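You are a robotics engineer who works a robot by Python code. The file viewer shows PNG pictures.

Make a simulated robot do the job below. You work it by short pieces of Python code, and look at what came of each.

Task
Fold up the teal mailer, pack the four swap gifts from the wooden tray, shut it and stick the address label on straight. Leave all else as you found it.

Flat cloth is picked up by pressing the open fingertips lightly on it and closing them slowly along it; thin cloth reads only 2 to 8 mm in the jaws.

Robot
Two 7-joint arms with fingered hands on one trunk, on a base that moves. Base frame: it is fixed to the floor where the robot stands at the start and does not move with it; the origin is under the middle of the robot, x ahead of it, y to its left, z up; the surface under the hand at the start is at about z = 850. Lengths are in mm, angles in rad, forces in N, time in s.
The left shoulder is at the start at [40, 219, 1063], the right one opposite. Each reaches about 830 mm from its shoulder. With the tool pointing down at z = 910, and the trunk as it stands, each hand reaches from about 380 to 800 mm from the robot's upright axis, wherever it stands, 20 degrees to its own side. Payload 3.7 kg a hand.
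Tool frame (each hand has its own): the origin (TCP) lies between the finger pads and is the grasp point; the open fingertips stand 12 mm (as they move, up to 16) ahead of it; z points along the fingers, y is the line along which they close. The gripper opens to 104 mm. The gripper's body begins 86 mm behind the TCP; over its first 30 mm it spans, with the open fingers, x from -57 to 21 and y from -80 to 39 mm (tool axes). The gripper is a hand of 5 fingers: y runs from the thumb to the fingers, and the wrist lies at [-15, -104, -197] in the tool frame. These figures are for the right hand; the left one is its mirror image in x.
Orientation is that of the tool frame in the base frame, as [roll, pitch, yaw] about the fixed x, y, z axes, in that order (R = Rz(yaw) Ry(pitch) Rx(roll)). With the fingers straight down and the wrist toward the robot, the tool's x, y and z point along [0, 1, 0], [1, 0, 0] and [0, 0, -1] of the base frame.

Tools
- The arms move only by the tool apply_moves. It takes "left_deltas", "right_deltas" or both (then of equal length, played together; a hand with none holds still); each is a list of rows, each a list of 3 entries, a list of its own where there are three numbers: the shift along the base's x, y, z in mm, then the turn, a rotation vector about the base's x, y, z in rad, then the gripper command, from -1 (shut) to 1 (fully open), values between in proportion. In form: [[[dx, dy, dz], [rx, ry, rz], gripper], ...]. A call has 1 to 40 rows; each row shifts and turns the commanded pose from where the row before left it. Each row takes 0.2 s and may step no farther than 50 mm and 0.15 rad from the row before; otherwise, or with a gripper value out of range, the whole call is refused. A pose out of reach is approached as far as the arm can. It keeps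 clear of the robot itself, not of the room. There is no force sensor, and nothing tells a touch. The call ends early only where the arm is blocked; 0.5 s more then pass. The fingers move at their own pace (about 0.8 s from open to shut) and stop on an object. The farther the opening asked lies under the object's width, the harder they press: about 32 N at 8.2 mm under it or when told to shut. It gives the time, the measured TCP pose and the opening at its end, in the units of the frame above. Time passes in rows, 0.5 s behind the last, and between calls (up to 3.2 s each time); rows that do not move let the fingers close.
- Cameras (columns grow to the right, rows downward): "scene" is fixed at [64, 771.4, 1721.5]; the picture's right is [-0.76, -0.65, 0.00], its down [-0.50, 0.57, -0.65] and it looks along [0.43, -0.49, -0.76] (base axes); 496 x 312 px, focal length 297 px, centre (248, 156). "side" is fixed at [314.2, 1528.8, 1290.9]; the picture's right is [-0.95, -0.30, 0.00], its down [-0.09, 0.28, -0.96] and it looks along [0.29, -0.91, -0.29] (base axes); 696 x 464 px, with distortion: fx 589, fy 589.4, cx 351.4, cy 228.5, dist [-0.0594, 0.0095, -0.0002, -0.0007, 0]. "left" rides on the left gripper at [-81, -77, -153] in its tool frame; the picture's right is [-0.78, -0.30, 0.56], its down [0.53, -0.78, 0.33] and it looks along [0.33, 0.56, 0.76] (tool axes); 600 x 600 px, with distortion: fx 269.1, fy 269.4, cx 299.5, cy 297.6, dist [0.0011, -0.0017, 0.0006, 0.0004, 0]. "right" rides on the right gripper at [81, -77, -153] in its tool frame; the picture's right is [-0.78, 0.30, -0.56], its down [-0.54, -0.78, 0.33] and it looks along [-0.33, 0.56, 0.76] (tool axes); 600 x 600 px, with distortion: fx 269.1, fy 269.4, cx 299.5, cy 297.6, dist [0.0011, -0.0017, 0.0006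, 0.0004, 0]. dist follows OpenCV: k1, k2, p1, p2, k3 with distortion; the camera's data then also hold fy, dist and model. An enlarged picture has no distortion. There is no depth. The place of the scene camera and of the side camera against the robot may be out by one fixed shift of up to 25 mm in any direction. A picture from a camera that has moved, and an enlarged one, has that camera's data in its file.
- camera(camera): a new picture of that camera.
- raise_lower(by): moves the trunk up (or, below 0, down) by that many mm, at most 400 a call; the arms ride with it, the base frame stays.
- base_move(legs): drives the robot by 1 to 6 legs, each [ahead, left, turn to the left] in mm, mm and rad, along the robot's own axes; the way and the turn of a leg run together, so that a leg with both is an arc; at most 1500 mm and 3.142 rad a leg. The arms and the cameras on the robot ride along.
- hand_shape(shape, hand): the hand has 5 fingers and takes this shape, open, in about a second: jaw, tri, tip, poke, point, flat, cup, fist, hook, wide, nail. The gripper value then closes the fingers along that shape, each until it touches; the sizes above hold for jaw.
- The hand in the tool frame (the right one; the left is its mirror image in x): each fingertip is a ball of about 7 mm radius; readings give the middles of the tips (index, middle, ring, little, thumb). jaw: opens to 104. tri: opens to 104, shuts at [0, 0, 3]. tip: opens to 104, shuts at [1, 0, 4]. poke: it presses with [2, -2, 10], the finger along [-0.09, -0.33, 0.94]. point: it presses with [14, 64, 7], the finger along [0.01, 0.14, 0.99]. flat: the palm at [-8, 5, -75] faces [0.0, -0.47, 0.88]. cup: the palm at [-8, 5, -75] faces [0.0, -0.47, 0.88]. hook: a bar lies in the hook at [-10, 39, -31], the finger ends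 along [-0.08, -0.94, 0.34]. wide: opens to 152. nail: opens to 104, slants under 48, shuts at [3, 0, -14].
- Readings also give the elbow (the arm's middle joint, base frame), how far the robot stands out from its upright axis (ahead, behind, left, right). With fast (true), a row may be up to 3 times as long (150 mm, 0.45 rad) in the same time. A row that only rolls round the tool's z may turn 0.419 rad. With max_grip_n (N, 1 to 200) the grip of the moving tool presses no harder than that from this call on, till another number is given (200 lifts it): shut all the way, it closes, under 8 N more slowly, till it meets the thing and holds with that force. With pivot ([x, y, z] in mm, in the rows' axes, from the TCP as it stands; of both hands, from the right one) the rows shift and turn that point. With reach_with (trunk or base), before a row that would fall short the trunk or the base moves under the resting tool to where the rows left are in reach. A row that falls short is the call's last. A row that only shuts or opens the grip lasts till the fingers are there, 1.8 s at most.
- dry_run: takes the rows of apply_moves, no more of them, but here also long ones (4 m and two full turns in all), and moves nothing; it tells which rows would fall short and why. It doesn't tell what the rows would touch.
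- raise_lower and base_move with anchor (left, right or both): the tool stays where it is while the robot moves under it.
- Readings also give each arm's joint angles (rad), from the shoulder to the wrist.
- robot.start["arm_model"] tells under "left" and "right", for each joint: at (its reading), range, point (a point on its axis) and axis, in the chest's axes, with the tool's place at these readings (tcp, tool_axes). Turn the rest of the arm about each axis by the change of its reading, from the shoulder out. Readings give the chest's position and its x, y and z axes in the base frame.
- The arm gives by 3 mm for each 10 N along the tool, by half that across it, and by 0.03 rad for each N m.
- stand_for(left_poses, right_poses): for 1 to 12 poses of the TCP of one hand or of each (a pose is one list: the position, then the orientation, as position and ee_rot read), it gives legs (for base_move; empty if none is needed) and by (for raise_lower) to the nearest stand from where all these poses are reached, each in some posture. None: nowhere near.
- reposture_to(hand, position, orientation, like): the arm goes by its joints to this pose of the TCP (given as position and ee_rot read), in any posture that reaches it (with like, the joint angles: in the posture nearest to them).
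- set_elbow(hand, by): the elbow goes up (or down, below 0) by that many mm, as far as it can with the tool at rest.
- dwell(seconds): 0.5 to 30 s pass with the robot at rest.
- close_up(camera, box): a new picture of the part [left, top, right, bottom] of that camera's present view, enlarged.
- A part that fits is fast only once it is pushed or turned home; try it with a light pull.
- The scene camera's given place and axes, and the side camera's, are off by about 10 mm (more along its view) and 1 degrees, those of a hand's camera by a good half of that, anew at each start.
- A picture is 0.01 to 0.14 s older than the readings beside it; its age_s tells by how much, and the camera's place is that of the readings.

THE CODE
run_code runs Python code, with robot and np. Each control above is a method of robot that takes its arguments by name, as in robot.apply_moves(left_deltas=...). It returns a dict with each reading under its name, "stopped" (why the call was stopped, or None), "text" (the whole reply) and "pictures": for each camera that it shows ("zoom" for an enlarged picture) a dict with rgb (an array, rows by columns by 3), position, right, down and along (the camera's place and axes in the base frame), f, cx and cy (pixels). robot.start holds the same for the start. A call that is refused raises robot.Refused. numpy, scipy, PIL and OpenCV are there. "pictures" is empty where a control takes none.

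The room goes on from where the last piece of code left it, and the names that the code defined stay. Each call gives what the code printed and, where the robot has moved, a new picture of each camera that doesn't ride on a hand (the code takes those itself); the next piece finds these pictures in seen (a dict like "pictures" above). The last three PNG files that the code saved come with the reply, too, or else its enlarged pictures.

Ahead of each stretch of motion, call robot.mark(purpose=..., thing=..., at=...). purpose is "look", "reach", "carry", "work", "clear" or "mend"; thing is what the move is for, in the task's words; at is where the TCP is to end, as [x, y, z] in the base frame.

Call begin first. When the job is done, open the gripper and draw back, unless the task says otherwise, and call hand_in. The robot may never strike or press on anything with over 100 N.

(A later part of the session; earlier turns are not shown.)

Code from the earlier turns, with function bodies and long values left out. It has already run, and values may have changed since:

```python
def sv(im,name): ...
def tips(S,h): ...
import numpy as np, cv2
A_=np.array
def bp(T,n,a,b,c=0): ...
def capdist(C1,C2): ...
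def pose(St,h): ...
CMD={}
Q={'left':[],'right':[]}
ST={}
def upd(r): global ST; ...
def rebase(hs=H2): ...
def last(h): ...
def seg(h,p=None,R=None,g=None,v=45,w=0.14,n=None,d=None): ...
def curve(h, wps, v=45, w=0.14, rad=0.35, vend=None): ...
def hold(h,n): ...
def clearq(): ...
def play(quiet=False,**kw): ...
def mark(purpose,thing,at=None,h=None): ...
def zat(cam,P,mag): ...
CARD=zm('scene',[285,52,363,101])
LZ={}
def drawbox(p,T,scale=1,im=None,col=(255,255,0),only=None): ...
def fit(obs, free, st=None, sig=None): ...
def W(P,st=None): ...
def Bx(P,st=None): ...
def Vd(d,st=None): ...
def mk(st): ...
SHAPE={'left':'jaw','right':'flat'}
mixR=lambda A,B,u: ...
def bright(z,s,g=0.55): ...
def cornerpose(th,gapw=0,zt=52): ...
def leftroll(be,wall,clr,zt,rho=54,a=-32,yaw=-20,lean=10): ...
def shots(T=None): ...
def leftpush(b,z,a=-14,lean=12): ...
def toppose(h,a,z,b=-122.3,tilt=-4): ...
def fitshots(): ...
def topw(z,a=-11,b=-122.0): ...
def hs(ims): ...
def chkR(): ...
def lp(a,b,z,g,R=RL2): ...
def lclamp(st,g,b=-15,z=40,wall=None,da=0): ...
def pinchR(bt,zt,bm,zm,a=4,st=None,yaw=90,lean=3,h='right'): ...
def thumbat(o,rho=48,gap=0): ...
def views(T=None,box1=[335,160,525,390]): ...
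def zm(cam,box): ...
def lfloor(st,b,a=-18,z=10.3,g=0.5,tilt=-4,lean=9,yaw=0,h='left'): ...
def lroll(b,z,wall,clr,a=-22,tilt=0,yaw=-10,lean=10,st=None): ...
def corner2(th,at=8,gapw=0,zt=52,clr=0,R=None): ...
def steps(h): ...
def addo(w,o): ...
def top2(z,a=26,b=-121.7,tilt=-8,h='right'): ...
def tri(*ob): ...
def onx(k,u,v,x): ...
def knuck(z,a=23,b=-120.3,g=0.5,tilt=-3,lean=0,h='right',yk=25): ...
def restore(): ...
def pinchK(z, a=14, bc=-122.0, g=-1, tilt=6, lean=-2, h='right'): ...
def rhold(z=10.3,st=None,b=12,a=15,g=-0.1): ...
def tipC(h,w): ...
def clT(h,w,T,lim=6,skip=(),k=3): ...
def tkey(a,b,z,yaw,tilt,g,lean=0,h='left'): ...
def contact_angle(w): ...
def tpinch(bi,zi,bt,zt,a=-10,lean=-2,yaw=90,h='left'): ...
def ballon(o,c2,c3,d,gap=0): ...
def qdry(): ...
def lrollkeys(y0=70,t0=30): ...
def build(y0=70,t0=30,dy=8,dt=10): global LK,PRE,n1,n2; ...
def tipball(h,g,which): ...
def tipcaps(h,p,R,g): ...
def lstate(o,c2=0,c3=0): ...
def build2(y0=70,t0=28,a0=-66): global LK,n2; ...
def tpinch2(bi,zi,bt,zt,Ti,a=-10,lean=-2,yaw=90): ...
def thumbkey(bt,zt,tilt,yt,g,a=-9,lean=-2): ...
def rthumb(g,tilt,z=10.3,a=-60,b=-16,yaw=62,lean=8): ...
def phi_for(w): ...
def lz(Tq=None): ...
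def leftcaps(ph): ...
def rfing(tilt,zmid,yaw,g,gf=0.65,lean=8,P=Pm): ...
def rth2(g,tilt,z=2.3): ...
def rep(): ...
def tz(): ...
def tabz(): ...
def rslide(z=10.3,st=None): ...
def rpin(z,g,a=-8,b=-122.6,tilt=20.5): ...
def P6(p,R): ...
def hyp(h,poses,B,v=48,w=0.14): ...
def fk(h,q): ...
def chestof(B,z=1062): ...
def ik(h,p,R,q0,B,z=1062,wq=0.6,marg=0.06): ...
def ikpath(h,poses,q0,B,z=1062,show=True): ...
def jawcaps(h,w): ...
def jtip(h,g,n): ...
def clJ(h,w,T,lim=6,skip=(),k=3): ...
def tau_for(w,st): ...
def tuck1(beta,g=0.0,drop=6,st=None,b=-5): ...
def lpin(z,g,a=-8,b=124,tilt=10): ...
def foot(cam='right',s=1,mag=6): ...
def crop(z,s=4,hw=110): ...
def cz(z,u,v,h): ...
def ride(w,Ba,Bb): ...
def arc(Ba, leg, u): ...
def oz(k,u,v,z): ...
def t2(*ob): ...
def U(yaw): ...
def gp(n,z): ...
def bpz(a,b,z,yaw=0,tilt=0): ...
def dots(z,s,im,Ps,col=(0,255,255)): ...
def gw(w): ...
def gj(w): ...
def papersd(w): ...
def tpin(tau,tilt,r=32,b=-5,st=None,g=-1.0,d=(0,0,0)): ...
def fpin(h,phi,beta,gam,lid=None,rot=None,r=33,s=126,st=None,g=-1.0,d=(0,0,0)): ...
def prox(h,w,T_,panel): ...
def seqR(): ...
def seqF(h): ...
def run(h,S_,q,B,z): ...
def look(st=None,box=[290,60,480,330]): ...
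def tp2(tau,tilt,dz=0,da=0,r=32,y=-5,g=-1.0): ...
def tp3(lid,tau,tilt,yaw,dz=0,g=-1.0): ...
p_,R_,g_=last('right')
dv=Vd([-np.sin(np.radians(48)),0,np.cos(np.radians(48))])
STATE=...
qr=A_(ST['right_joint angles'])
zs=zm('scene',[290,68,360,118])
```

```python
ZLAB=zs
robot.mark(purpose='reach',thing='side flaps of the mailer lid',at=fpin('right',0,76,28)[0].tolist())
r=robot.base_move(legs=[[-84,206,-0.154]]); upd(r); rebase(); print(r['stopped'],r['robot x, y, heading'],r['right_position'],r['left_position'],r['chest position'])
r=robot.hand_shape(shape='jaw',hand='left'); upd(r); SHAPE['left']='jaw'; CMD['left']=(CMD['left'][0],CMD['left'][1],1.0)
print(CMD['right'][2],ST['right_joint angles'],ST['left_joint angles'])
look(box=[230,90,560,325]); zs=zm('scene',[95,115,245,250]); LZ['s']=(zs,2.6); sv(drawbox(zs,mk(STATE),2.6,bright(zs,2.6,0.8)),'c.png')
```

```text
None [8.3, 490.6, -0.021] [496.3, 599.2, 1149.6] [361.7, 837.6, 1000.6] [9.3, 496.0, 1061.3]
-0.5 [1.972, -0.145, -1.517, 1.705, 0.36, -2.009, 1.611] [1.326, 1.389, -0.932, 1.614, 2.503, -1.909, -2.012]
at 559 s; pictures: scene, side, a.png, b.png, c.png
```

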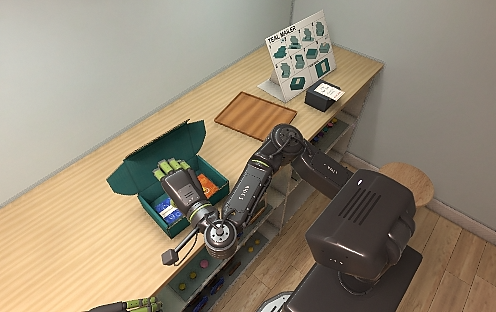

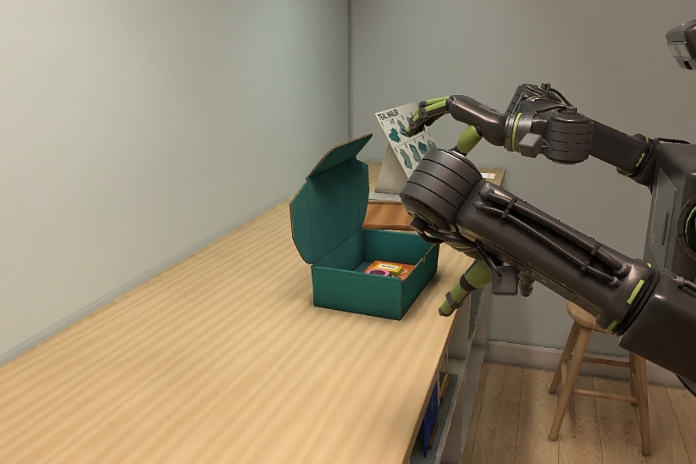

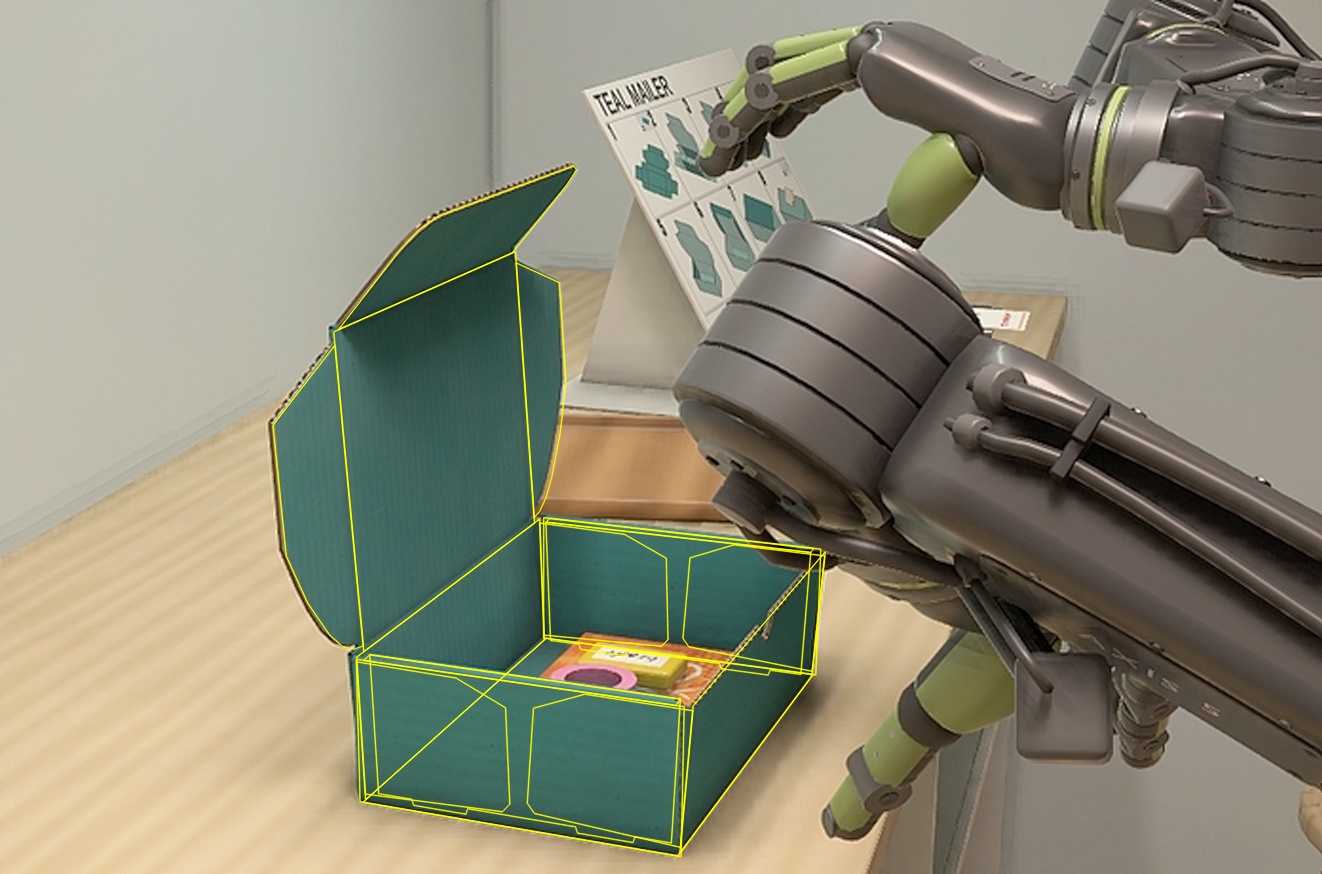

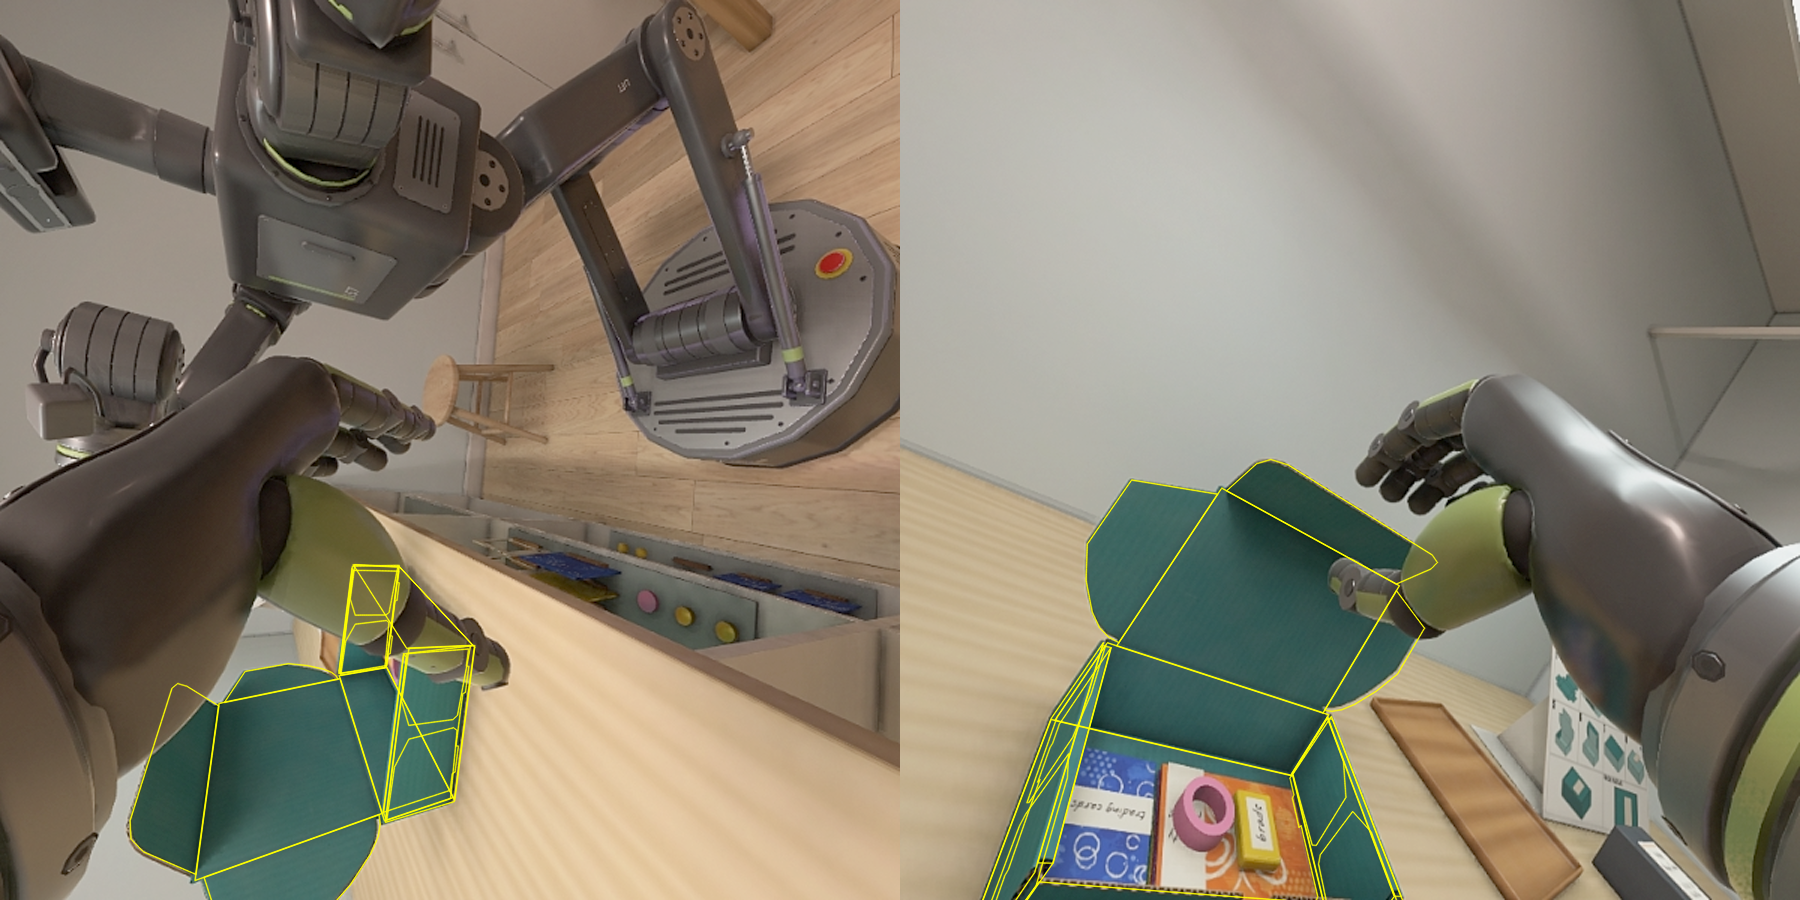

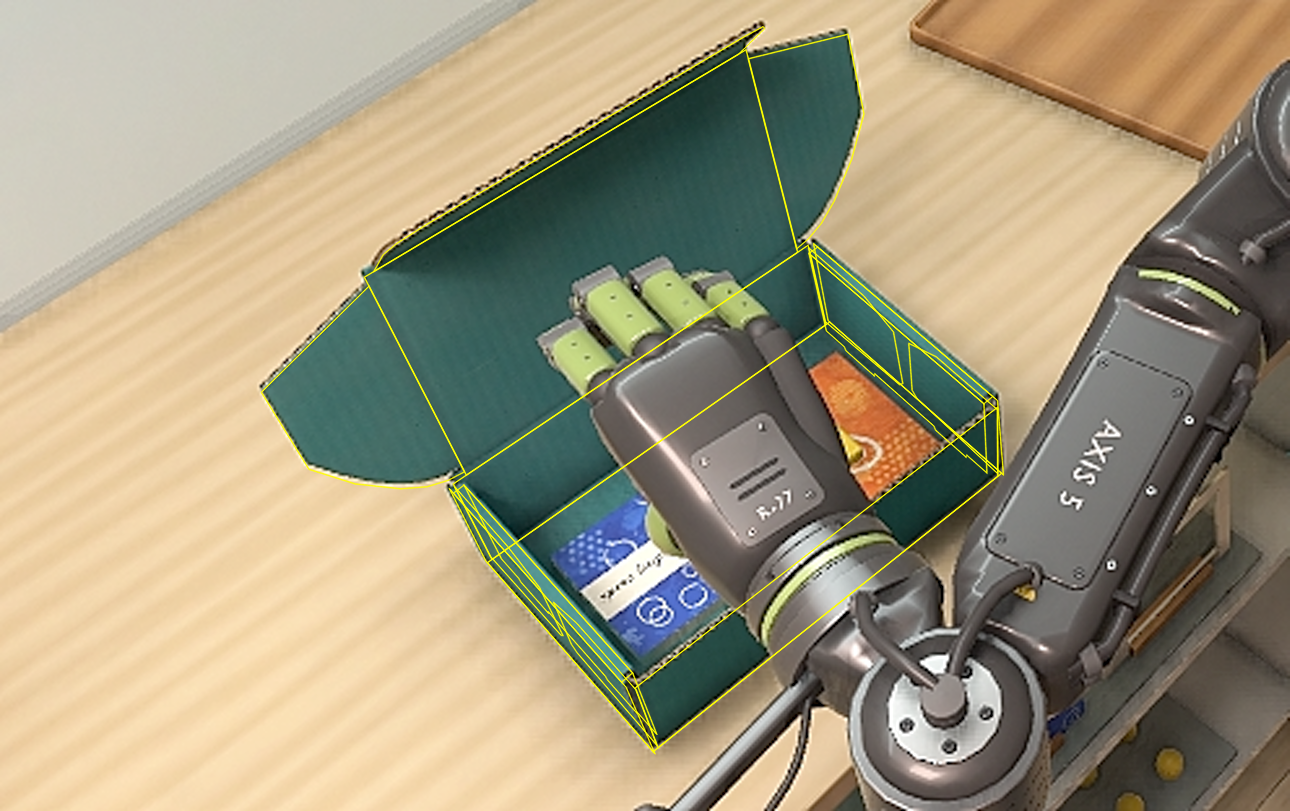

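```python
STATE['back']=86.5; STATE['lid']=-0.7; STATE['tuck']=42.5
T=mk(STATE)
def gh(h,w): return gw(w) if h=='right' else gj(w)
def asj(h,w): return (w[0],w[1],gj((w[2]+1)*76) if h=='right' else w[2])
clearq()
pre={h:fpin(h,0,78,28,g=gh(h,38),d=(-2,48,12)) for h in('left','right')}
R_=CMD['right'][1]; Rp_=pre['right'][1]
curve('right',[(W([-55,-110,275]),mixR(R_,Rp_,0.5),gw(38)),(W([25,-240,238]),mixR(R_,Rp_,0.88),gw(38)),fpin('right',0,78,28,g=gw(38),d=(-12,85,18)),pre['right']],v=40,vend=15)
L_=CMD['left'][1]; Lp_=pre['left'][1]
curve('left',[(W([-90,310,205]),mixR(L_,Lp_,0.55),gj(60)),(W([30,265,225]),mixR(L_,Lp_,0.9),gj(42)),fpin('left',0,78,28,g=gj(38),d=(-12,85,18)),pre['left']],v=40,vend=15)
print(len(Q['right']),len(Q['left']),steps('right'),steps('left'),qdry())
for h in('right','left'):
    print(h,[ (i,clJ(h,asj(h,w),T,lim=25,k=1)) for i,w in enumerate(Q[h]) if clJ(h,asj(h,w),T,lim=25,k=1)])
for phi,beta,lid,rot in ((0,78,None,0),(20,45,None,0),(42,24,None,0),(70,22,None,0),(93,22,None,0),(93,22,25,22),(92,22,42,24),(92,22,48,24),(92,22,52,24)):
    s_=dict(STATE,flL=phi,flR=phi); 
    if lid is not None: s_['lid']=lid
    wr_=fpin('right',phi,beta,28,lid=lid,rot=rot); wl_=fpin('left',phi,beta,28,lid=lid,rot=rot)
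    print(phi,beta,lid,Bx(wr_[0]).round(0),clJ('right',(wr_[0],wr_[1],-0.94),mk(s_),lim=25,k=3,skip=('flR',)),capdist(jawcaps('right',wr_),jawcaps('left',wl_)))
```

```text
13 21 (np.float64(37.12483460820879), np.float64(0.12787280680858945)) (np.float64(31.56887698344793), np.float64(0.1377575806680409)) every row is in reach
right [(12, [(22.9, 'thumb', 'flR')]), (13, [(22.9, 'thumb', 'flR')]), (14, [(22.9, 'thumb', 'flR')]), (15, [(22.9, 'thumb', 'flR')]), (16, [(22.9, 'thumb', 'flR')]), (17, [(22.9, 'thumb', 'flR')]), (18, [(22.9, 'thumb', 'flR')]), (19, [(22.9, 'thumb', 'flR')]), (20, [(22.9, 'thumb', 'flR')])]
left [(20, [(23.1, 'thumb', 'flL')])]
0 78 None [  95. -150.  203.] [(24.5, 'index', 'lid'), (24.5, 'thumb', 'lid')] (np.float64(275.7), 'index', 'index')
20 45 None [  82. -147.  204.] [(21.9, 'thumb', 'lid')] (np.float64(262.0), 'thumbD', 'thumbD')
42 24 None [  71. -140.  205.] [(21.6, 'thumb', 'lid')] (np.float64(121.4), 'wrist', 'wrist')
70 22 None [  62. -127.  206.] [(21.8, 'index', 'lid')] (np.float64(80.3), 'wrist', 'wrist')
93 22 None [  60. -114.  206.] [(18.2, 'index', 'lid'), (24.9, 'middle', 'lid')] (np.float64(54.3), 'wrist', 'wrist')
93 22 25 [   6. -114.  182.] [(17.8, 'index', 'lid')] (np.float64(54.3), 'wrist', 'wrist')
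92 22 42 [ -21. -114.  155.] [(17.0, 'index', 'lid')] (np.float64(55.4), 'wrist', 'wrist')
92 22 48 [ -29. -114.  143.] [(16.7, 'index', 'lid'), (21.8, 'little', 'spR'), (22.6, 'little', 'outR')] (np.float64(55.4), 'wrist', 'wrist')
92 22 52 [ -33. -114.  135.] [(14.7, 'little', 'spR'), (15.2, 'little', 'outR'), (16.6, 'index', 'lid')] (np.float64(55.4), 'wrist', 'wrist')
at 561 s; pictures: scene, side
```

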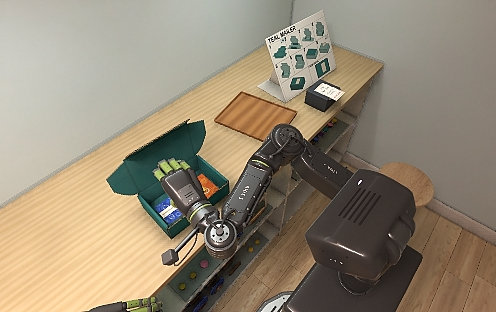

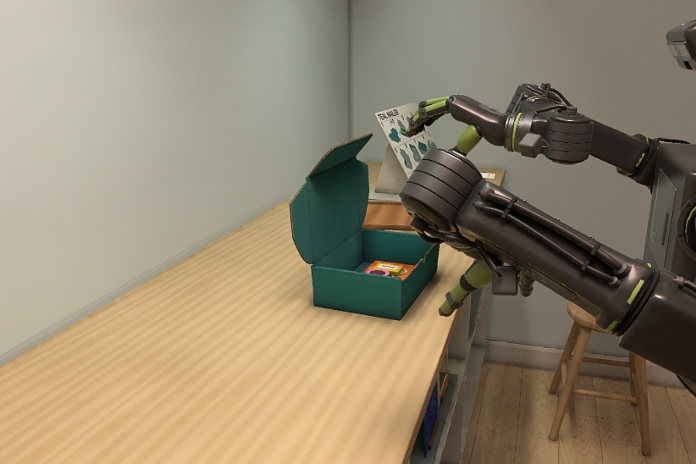

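```python
clearq()
curve('right',[(W([-55,-110,275]),mixR(R_,Rp_,0.5),gw(38)),(W([25,-240,238]),mixR(R_,Rp_,0.88),gw(38)),fpin('right',0,78,28,g=gw(38),d=(-12,85,18)),pre['right']],v=23,w=0.09,vend=15)
curve('left',[(W([-90,310,205]),mixR(L_,Lp_,0.55),gj(60)),(W([30,265,225]),mixR(L_,Lp_,0.9),gj(42)),fpin('left',0,78,28,g=gj(38),d=(-12,85,18)),pre['left']],v=40,vend=15)
print(len(Q['right']),len(Q['left']),steps('right'),steps('left'),qdry())
mark('reach','side flaps of the mailer lid',at=fpin('right',0,78,28)[0].tolist()); play()
print(Bx(tips(ST,'left')).round(1).tolist()); print(Bx(tips(ST,'right')).round(1).tolist())
look(box=[230,90,560,325])
```

```text
21 21 (np.float64(21.932832524944565), np.float64(0.07702334945888506)) (np.float64(31.56887698344793), np.float64(0.1377575806680409)) every row is in reach
l at [ 696.6  687.6 1063.8] off [-1.4 -1.3 -1.1] [ 0.2 -0.1 -0. ] w 38.2 q [ 1.63  0.81 -1.39  1.11  2.11 -0.73  0.62] elb [290.9, 924.5, 1082.3]
r at [ 670.1  292.  1066.4] off [ 4.1 -2.   1.5] [ 0.1  0.3 -0. ] w 39.3 q [ 1.5   0.87 -1.17  1.4   1.59 -0.72  1.13] elb [259.4, 38.8, 1053.0]
t 568.0 stopped None chest [12.4, 492.5, 1062.8]
[[118.0, 195.8, 217.9], [117.3, 204.0, 203.3], [114.0, 214.7, 190.5], [113.7, 233.1, 182.7], [66.0, 189.2, 212.8]]
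[[124.4, -198.8, 220.1], [121.5, -206.4, 205.7], [120.6, -217.9, 192.1], [118.2, -235.6, 185.0], [70.8, -191.8, 217.5]]
at 568 s; pictures: scene, side, a.png, b.png
```

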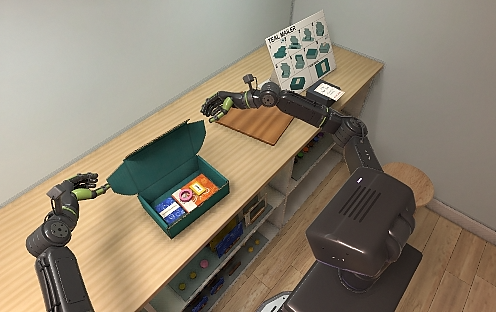

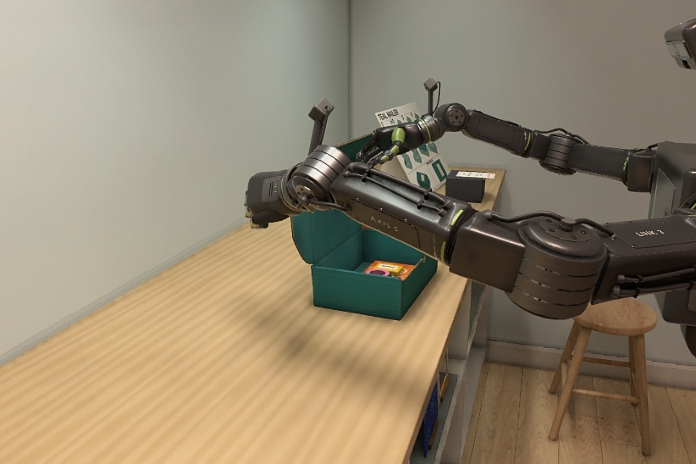

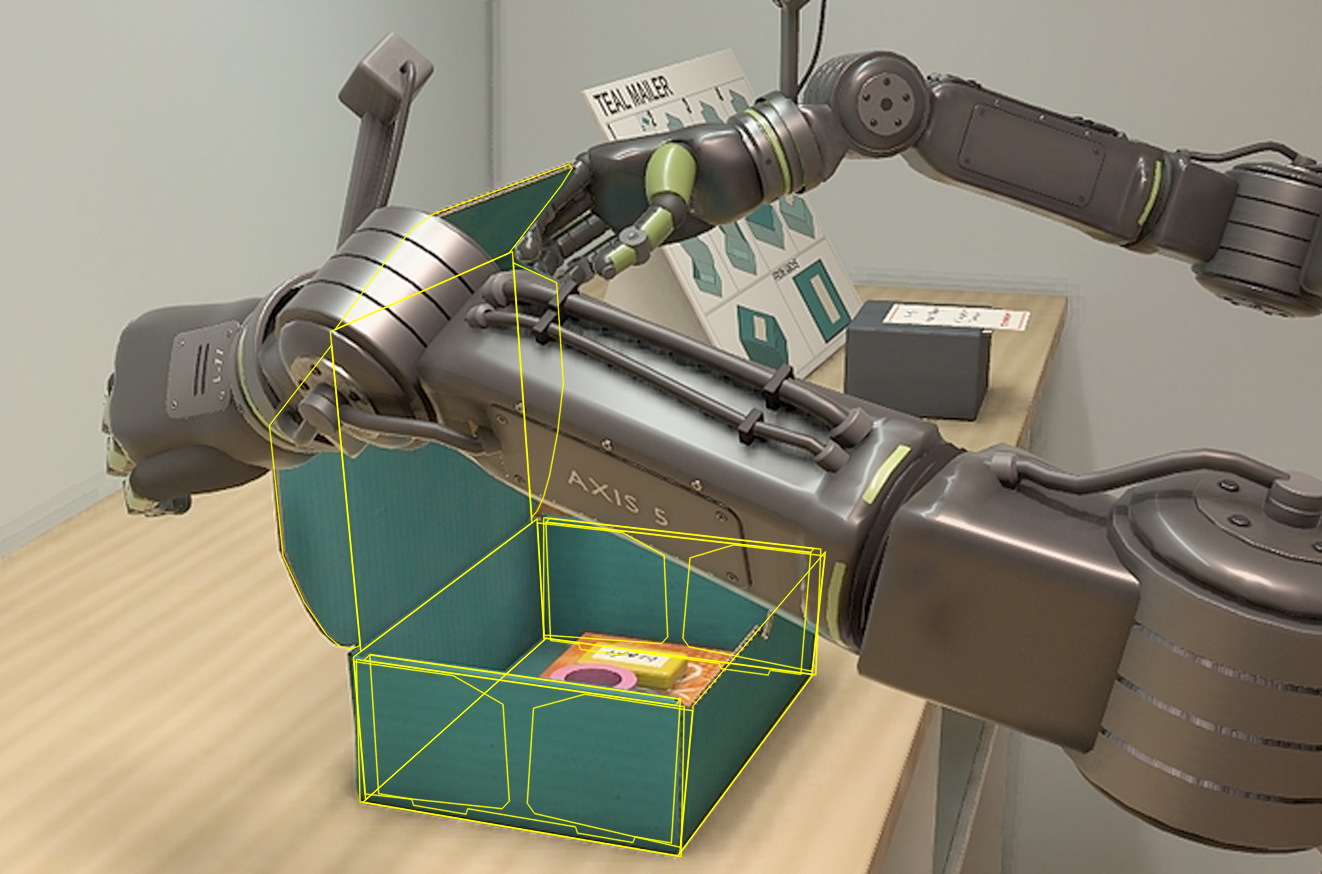

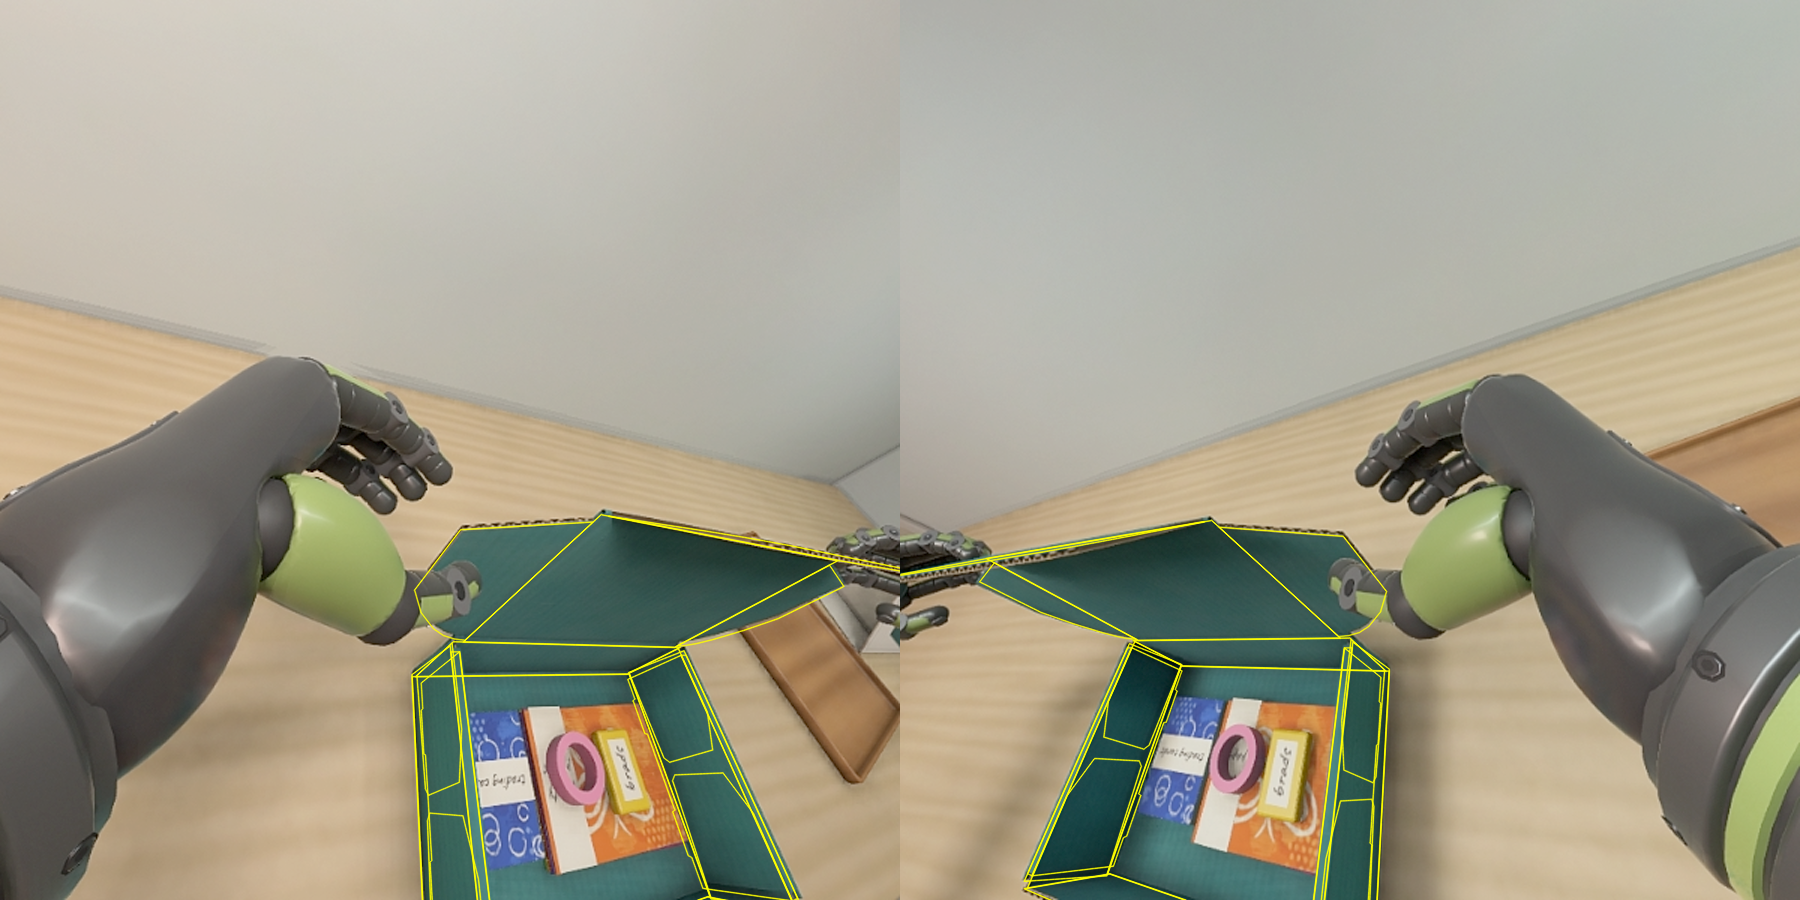

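```python
OFF={h:pose(ST,h)[0]-CMD[h][0] for h in('left','right')}
def cp(h,w): return (w[0]-OFF[h],w[1],w[2])
clearq()
for h in('left','right'):
    seg(h,*cp(h,fpin(h,0,78,28,g=gh(h,30),d=(0,22,5))),n=1); seg(h,*cp(h,fpin(h,0,78,28,g=gh(h,20),d=(0,7,1))),n=1); seg(h,*cp(h,fpin(h,0,78,28,g=gh(h,16))),n=1)
print(steps('right'),steps('left'),qdry()); play()
print(Bx(tips(ST,'left')).round(1).tolist()); print(Bx(tips(ST,'right')).round(1).tolist()); print(Bx(bp(mk(STATE),'flL',282.4,147.5,0)).round(1))
zl=zat('left',W([95,147,202]),2.5); zr=zat('right',W([95,-147,202]),2.5); T=mk(STATE)
sv(hs([drawbox(zl,T,1.5,bright(zl,1.5,0.7)),drawbox(zr,T,1.5,bright(zr,1.5,0.7))]),'b.png')
```

```text
(np.float64(28.982911419752543), np.float64(6.93889390390723e-18)) (np.float64(25.540395204901362), np.float64(3.469446951953615e-18)) every row is in reach
l at [ 697.4  640.6 1054.4] off [-0.1 -1.5  0.3] [-0.3 -0.1 -0.1] w 18.3 q [ 1.65  0.77 -1.48  1.19  2.06 -0.61  0.73] elb [298.6, 912.0, 1088.3]
r at [ 669.8  341.3 1051.7] off [ 2.  -2.3  0.2] [ 0.1  0.3 -0. ] w 18.1 q [ 1.49  0.81 -1.23  1.47  1.42 -0.67  1.33] elb [272.4, 54.8, 1054.7]
t 569.2 stopped None chest [11.8, 492.2, 1066.4]
[[112.3, 147.1, 208.7], [111.2, 153.8, 193.7], [108.6, 165.4, 181.1], [107.5, 183.7, 172.4], [80.9, 144.7, 203.7]]
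[[108.6, -148.4, 206.1], [109.4, -156.2, 189.8], [105.3, -166.1, 177.8], [103.2, -184.0, 170.2], [78.3, -145.6, 201.7]]
[ 95.6 147.5 202. ]
at 569 s; pictures: scene, side, b.png
```

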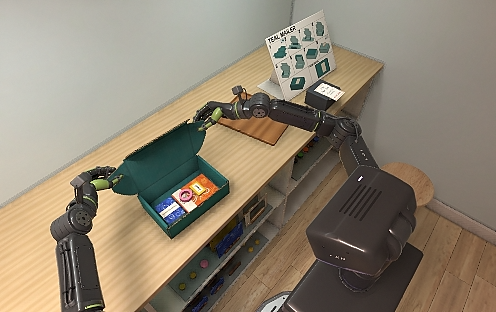

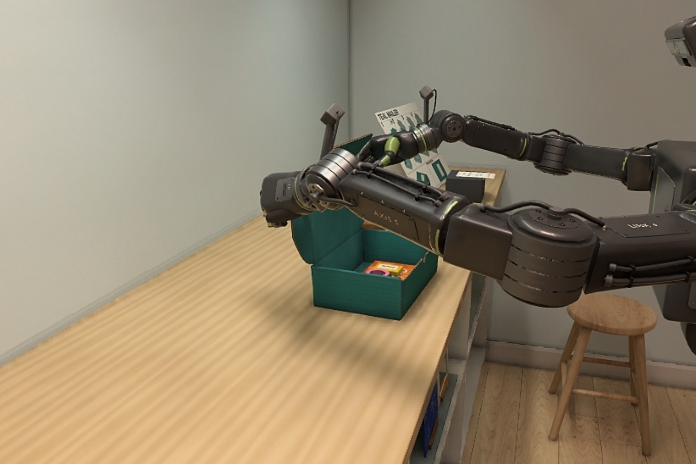

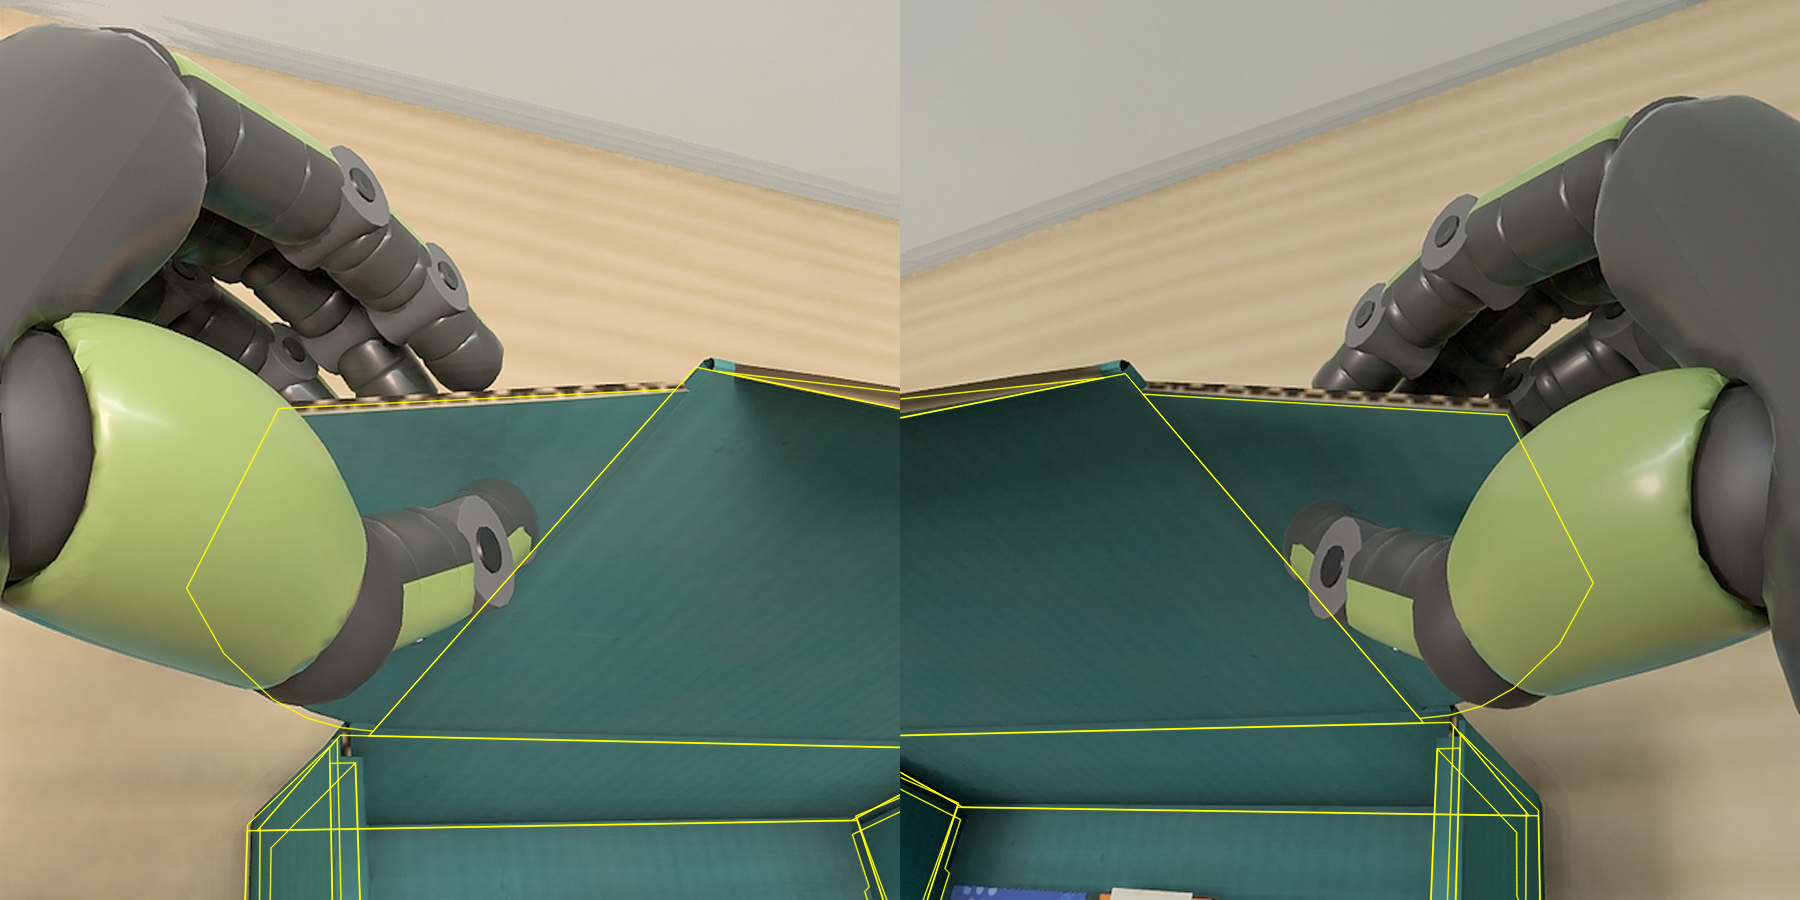

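```python
OFF={h:pose(ST,h)[0]-CMD[h][0] for h in('left','right')}
clearq()
for h in('left','right'): seg(h,*cp(h,fpin(h,0,78,28,g=gh(h,10),d=(1,0,0))),n=1); seg(h,g=-1.0,n=1); hold(h,1)
mark('work','side flaps of the mailer lid',at=fpin('right',93,22,28)[0].tolist()); play(max_grip_n=26)
print(ST['left_fingertips']); print(ST['right_fingertips']); print(Bx(tips(ST,'left')).round(1).tolist()); print(Bx(tips(ST,'right')).round(1).tolist())
def flook(st=None,mag=1.7,z=190):
    T_=mk(STATE if st is None else st); zl=zat('left',W([60,100,z]),mag); zr=zat('right',W([60,-100,z]),mag); LZ['l']=(zl,1.5); LZ['r']=(zr,1.5)
    sv(hs([drawbox(zl,T_,1.5,bright(zl,1.5,0.7)),drawbox(zr,T_,1.5,bright(zr,1.5,0.7))]),'b.png')
    zs=zm('scene',[95,105,255,250]); LZ['s']=(zs,2.6); sv(drawbox(zs,T_,2.6,bright(zs,2.6,0.8)),'c.png')
    z1=zm('side',[260,130,480,330]); LZ['z1']=(z1,1.7); sv(drawbox(z1,T_,1.7,bright(z1,1.7,0.7)),'a.png')
flook()
```

```text
l at [ 696.9  639.2 1051.9] off [-0.3 -3.1 -0.7] [-0.1 -0.3 -0.4] w 0.0 q [ 1.65  0.78 -1.48  1.2   2.06 -0.61  0.73] elb [295.7, 917.0, 1086.5]
r at [ 671.6  343.9 1052.7] off [0.7 0.  0. ] [0.1 0.1 0.1] w 7.0 q [ 1.49  0.79 -1.22  1.45  1.42 -0.66  1.32] elb [276.9, 54.2, 1053.2]
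t 571.1 stopped None chest [11.9, 492.2, 1066.4]
[[-3.1, 5.9, 3.7], [12.0, 5.7, 3.2], [27.6, 5.4, -0.9], [43.3, 5.3, -12.0], [-0.2, -6.4, 2.8]]
[[1.3, 8.6, 2.8], [-10.5, 9.7, 3.3], [-27.4, 8.6, 0.0], [-43.4, 11.2, -13.4], [-0.1, -2.7, -0.2]]
[[102.3, 145.1, 203.4], [100.7, 152.4, 190.3], [98.2, 163.0, 178.4], [94.7, 179.8, 169.7], [89.8, 144.7, 201.2]]
[[103.2, -146.6, 203.0], [103.3, -151.8, 192.4], [99.9, -162.2, 179.0], [98.5, -181.7, 171.1], [91.5, -147.5, 203.2]]
at 571 s; pictures: scene, side, b.png, c.png, a.png
```

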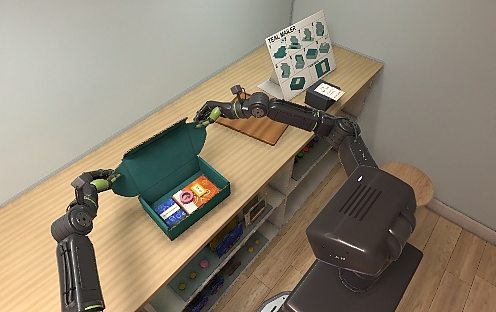

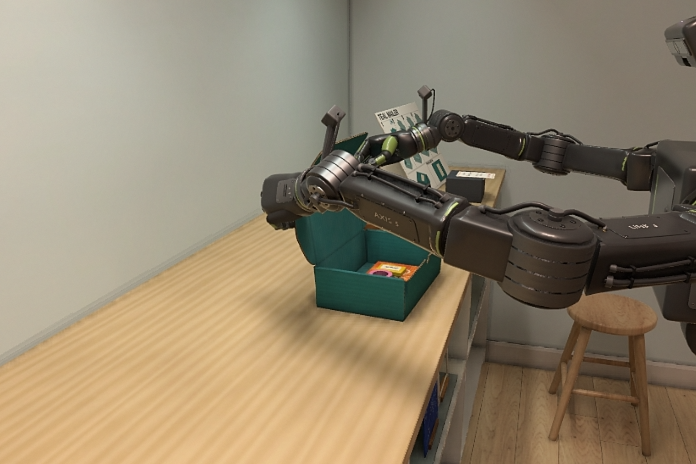

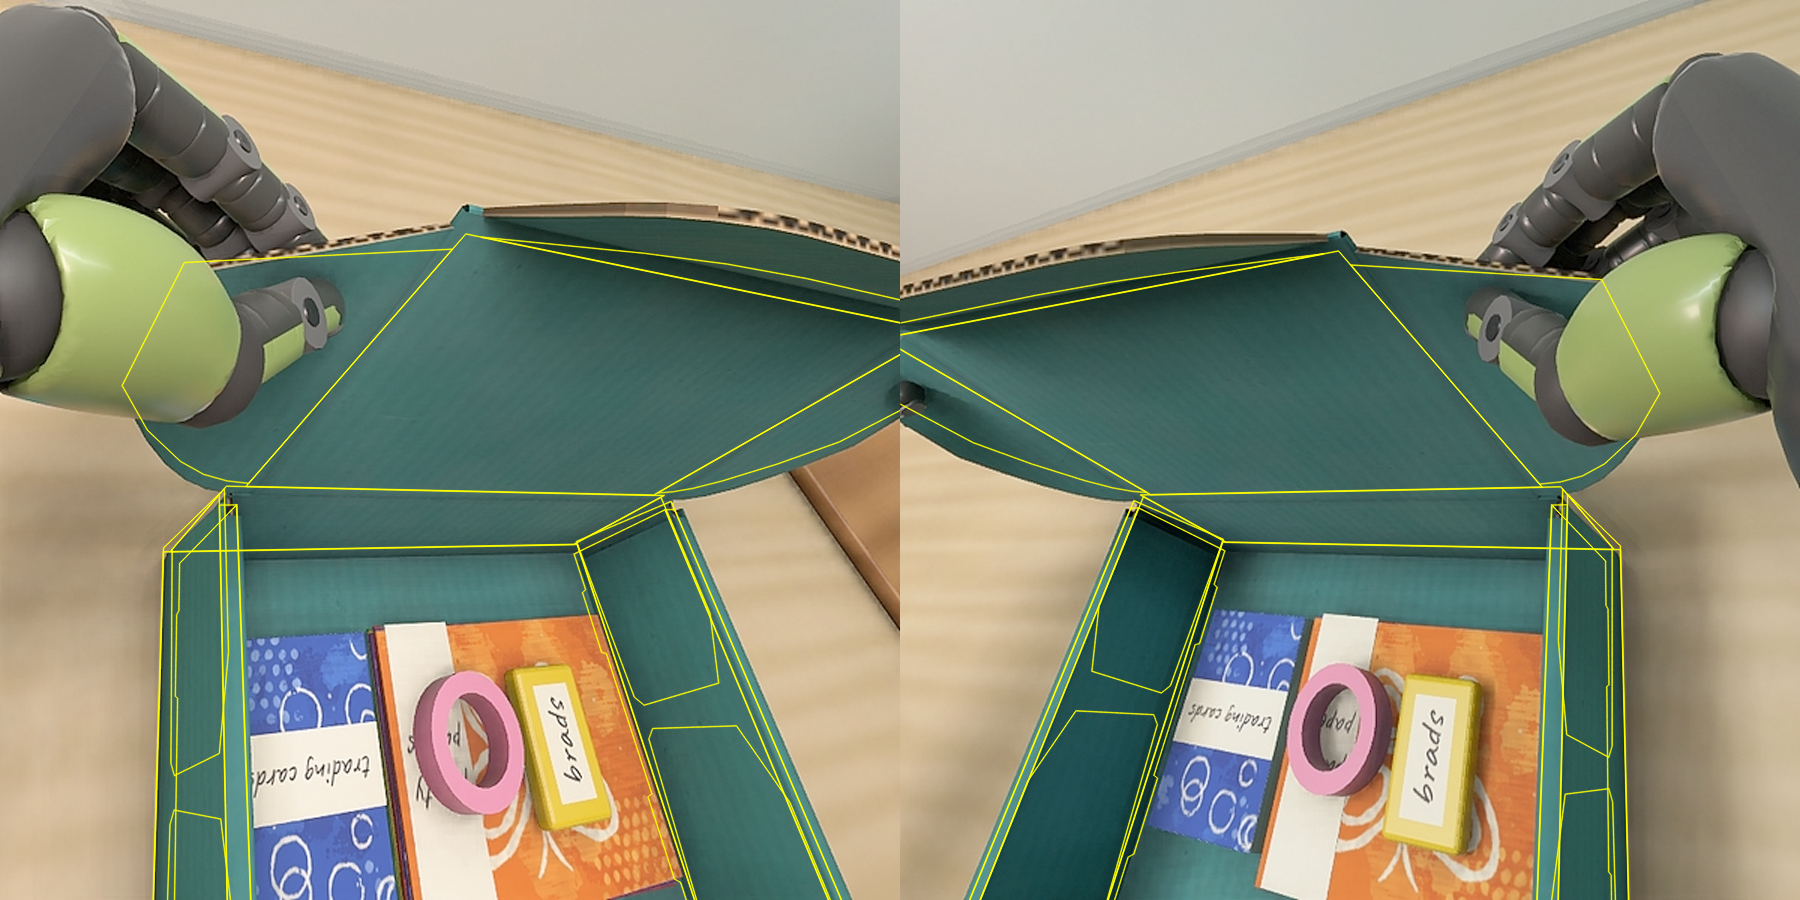

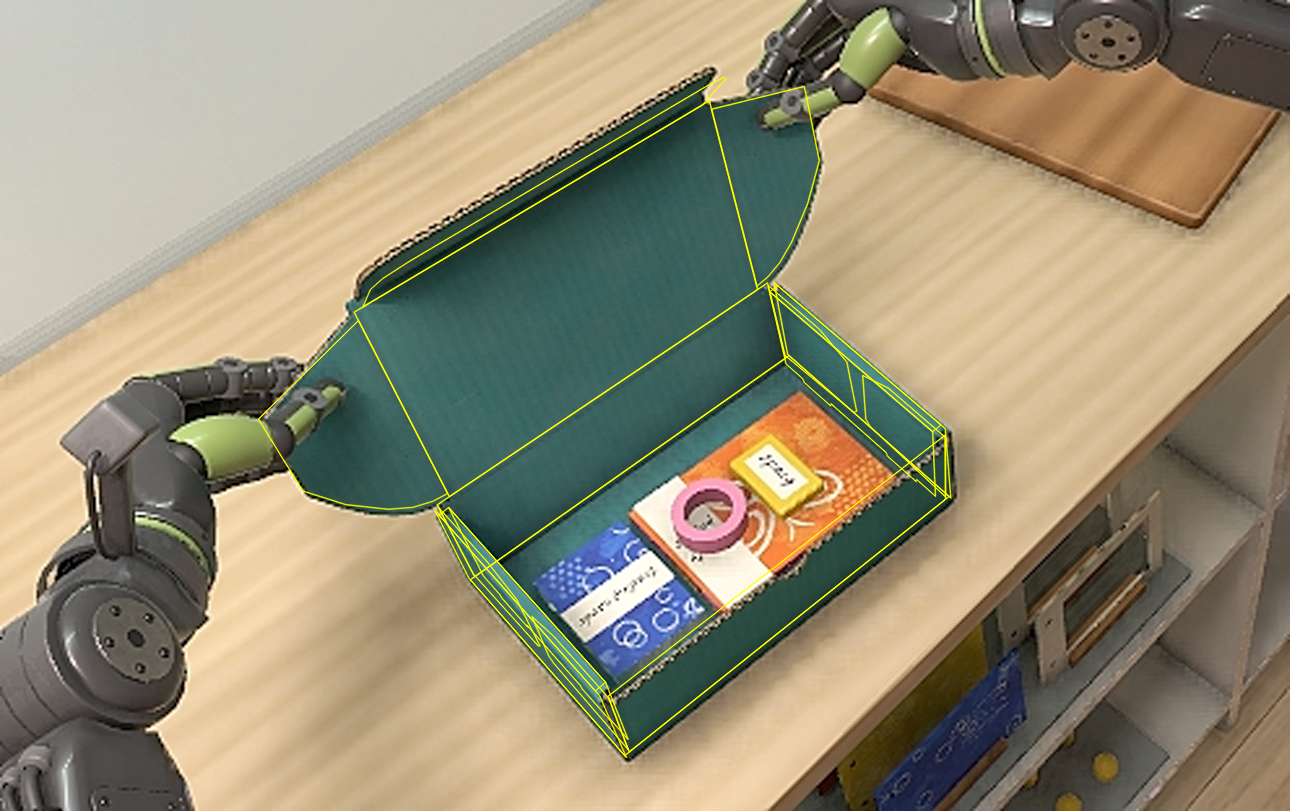

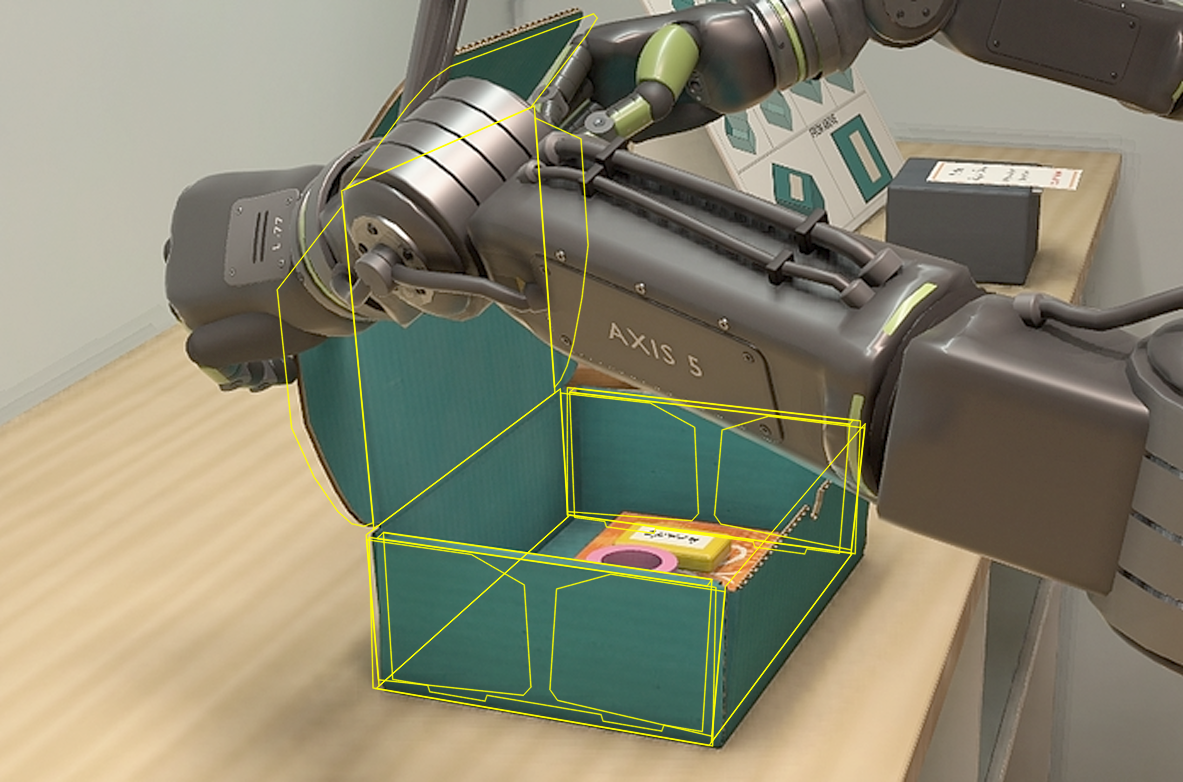

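```python
st=fit([('l',468,210,'lid',315.4,114.5,0),('r',438,237,'lid',315.4,-114.5,0),('z1',380,690,'outL',83,125.7,-1.5),('z1',721,747,'outL',-83,125.7,-1.5),('z1',866,557,'outR',-83,-125.7,-1.5),('z1',581,11,'tuck',384.3,-90,0),('z1',300,435,'flL',225,180,0),('s',822,162,'flR',225,-180,0),('s',305,490,'flL',225,180,0)],['x','y','yaw','lid','tuck','flL','flR'],STATE)
STATE=dict(st)
def inflap(h,st_):
    Tq=mk(st_); sg=1 if h=='left' else -1; n='flL' if h=='left' else 'flR'; tp=tips(ST,h); P=0.5*tp[4]+0.5*(0.6*tp[0]+0.4*tp[1])
    o=bp(Tq,n,156.4,sg*114.5,0); ea=bp(Tq,n,157.4,sg*114.5,0)-o; eb=bp(Tq,n,156.4,sg*115.5,0)-o; ec=bp(Tq,n,156.4,sg*114.5,1)-o
    p_,R_=pose(ST,h)[:2]
    return A_([(P-o)@ea,(P-o)@eb,(P-o)@ec]).round(1),((P-p_)@R_).round(1)
print(inflap('left',STATE),inflap('right',STATE))
```

```text
{'x': 584.4, 'y': 499.3, 'yaw': -5.1, 'lid': -4.5, 'tuck': 44.0, 'flL': 2.6, 'flR': -0.1} res [3.  2.5 0.2 0.9 1.5 0.2 3.2 0.  1.8]
(array([124.1,  32.8,   2. ]), array([ 1.4, -0.3,  3.2])) (array([125.9,  32.8,  -0.1]), array([-1.8,  3.2,  1.4]))
at 571 s; pictures: none, as the robot has not moved
```

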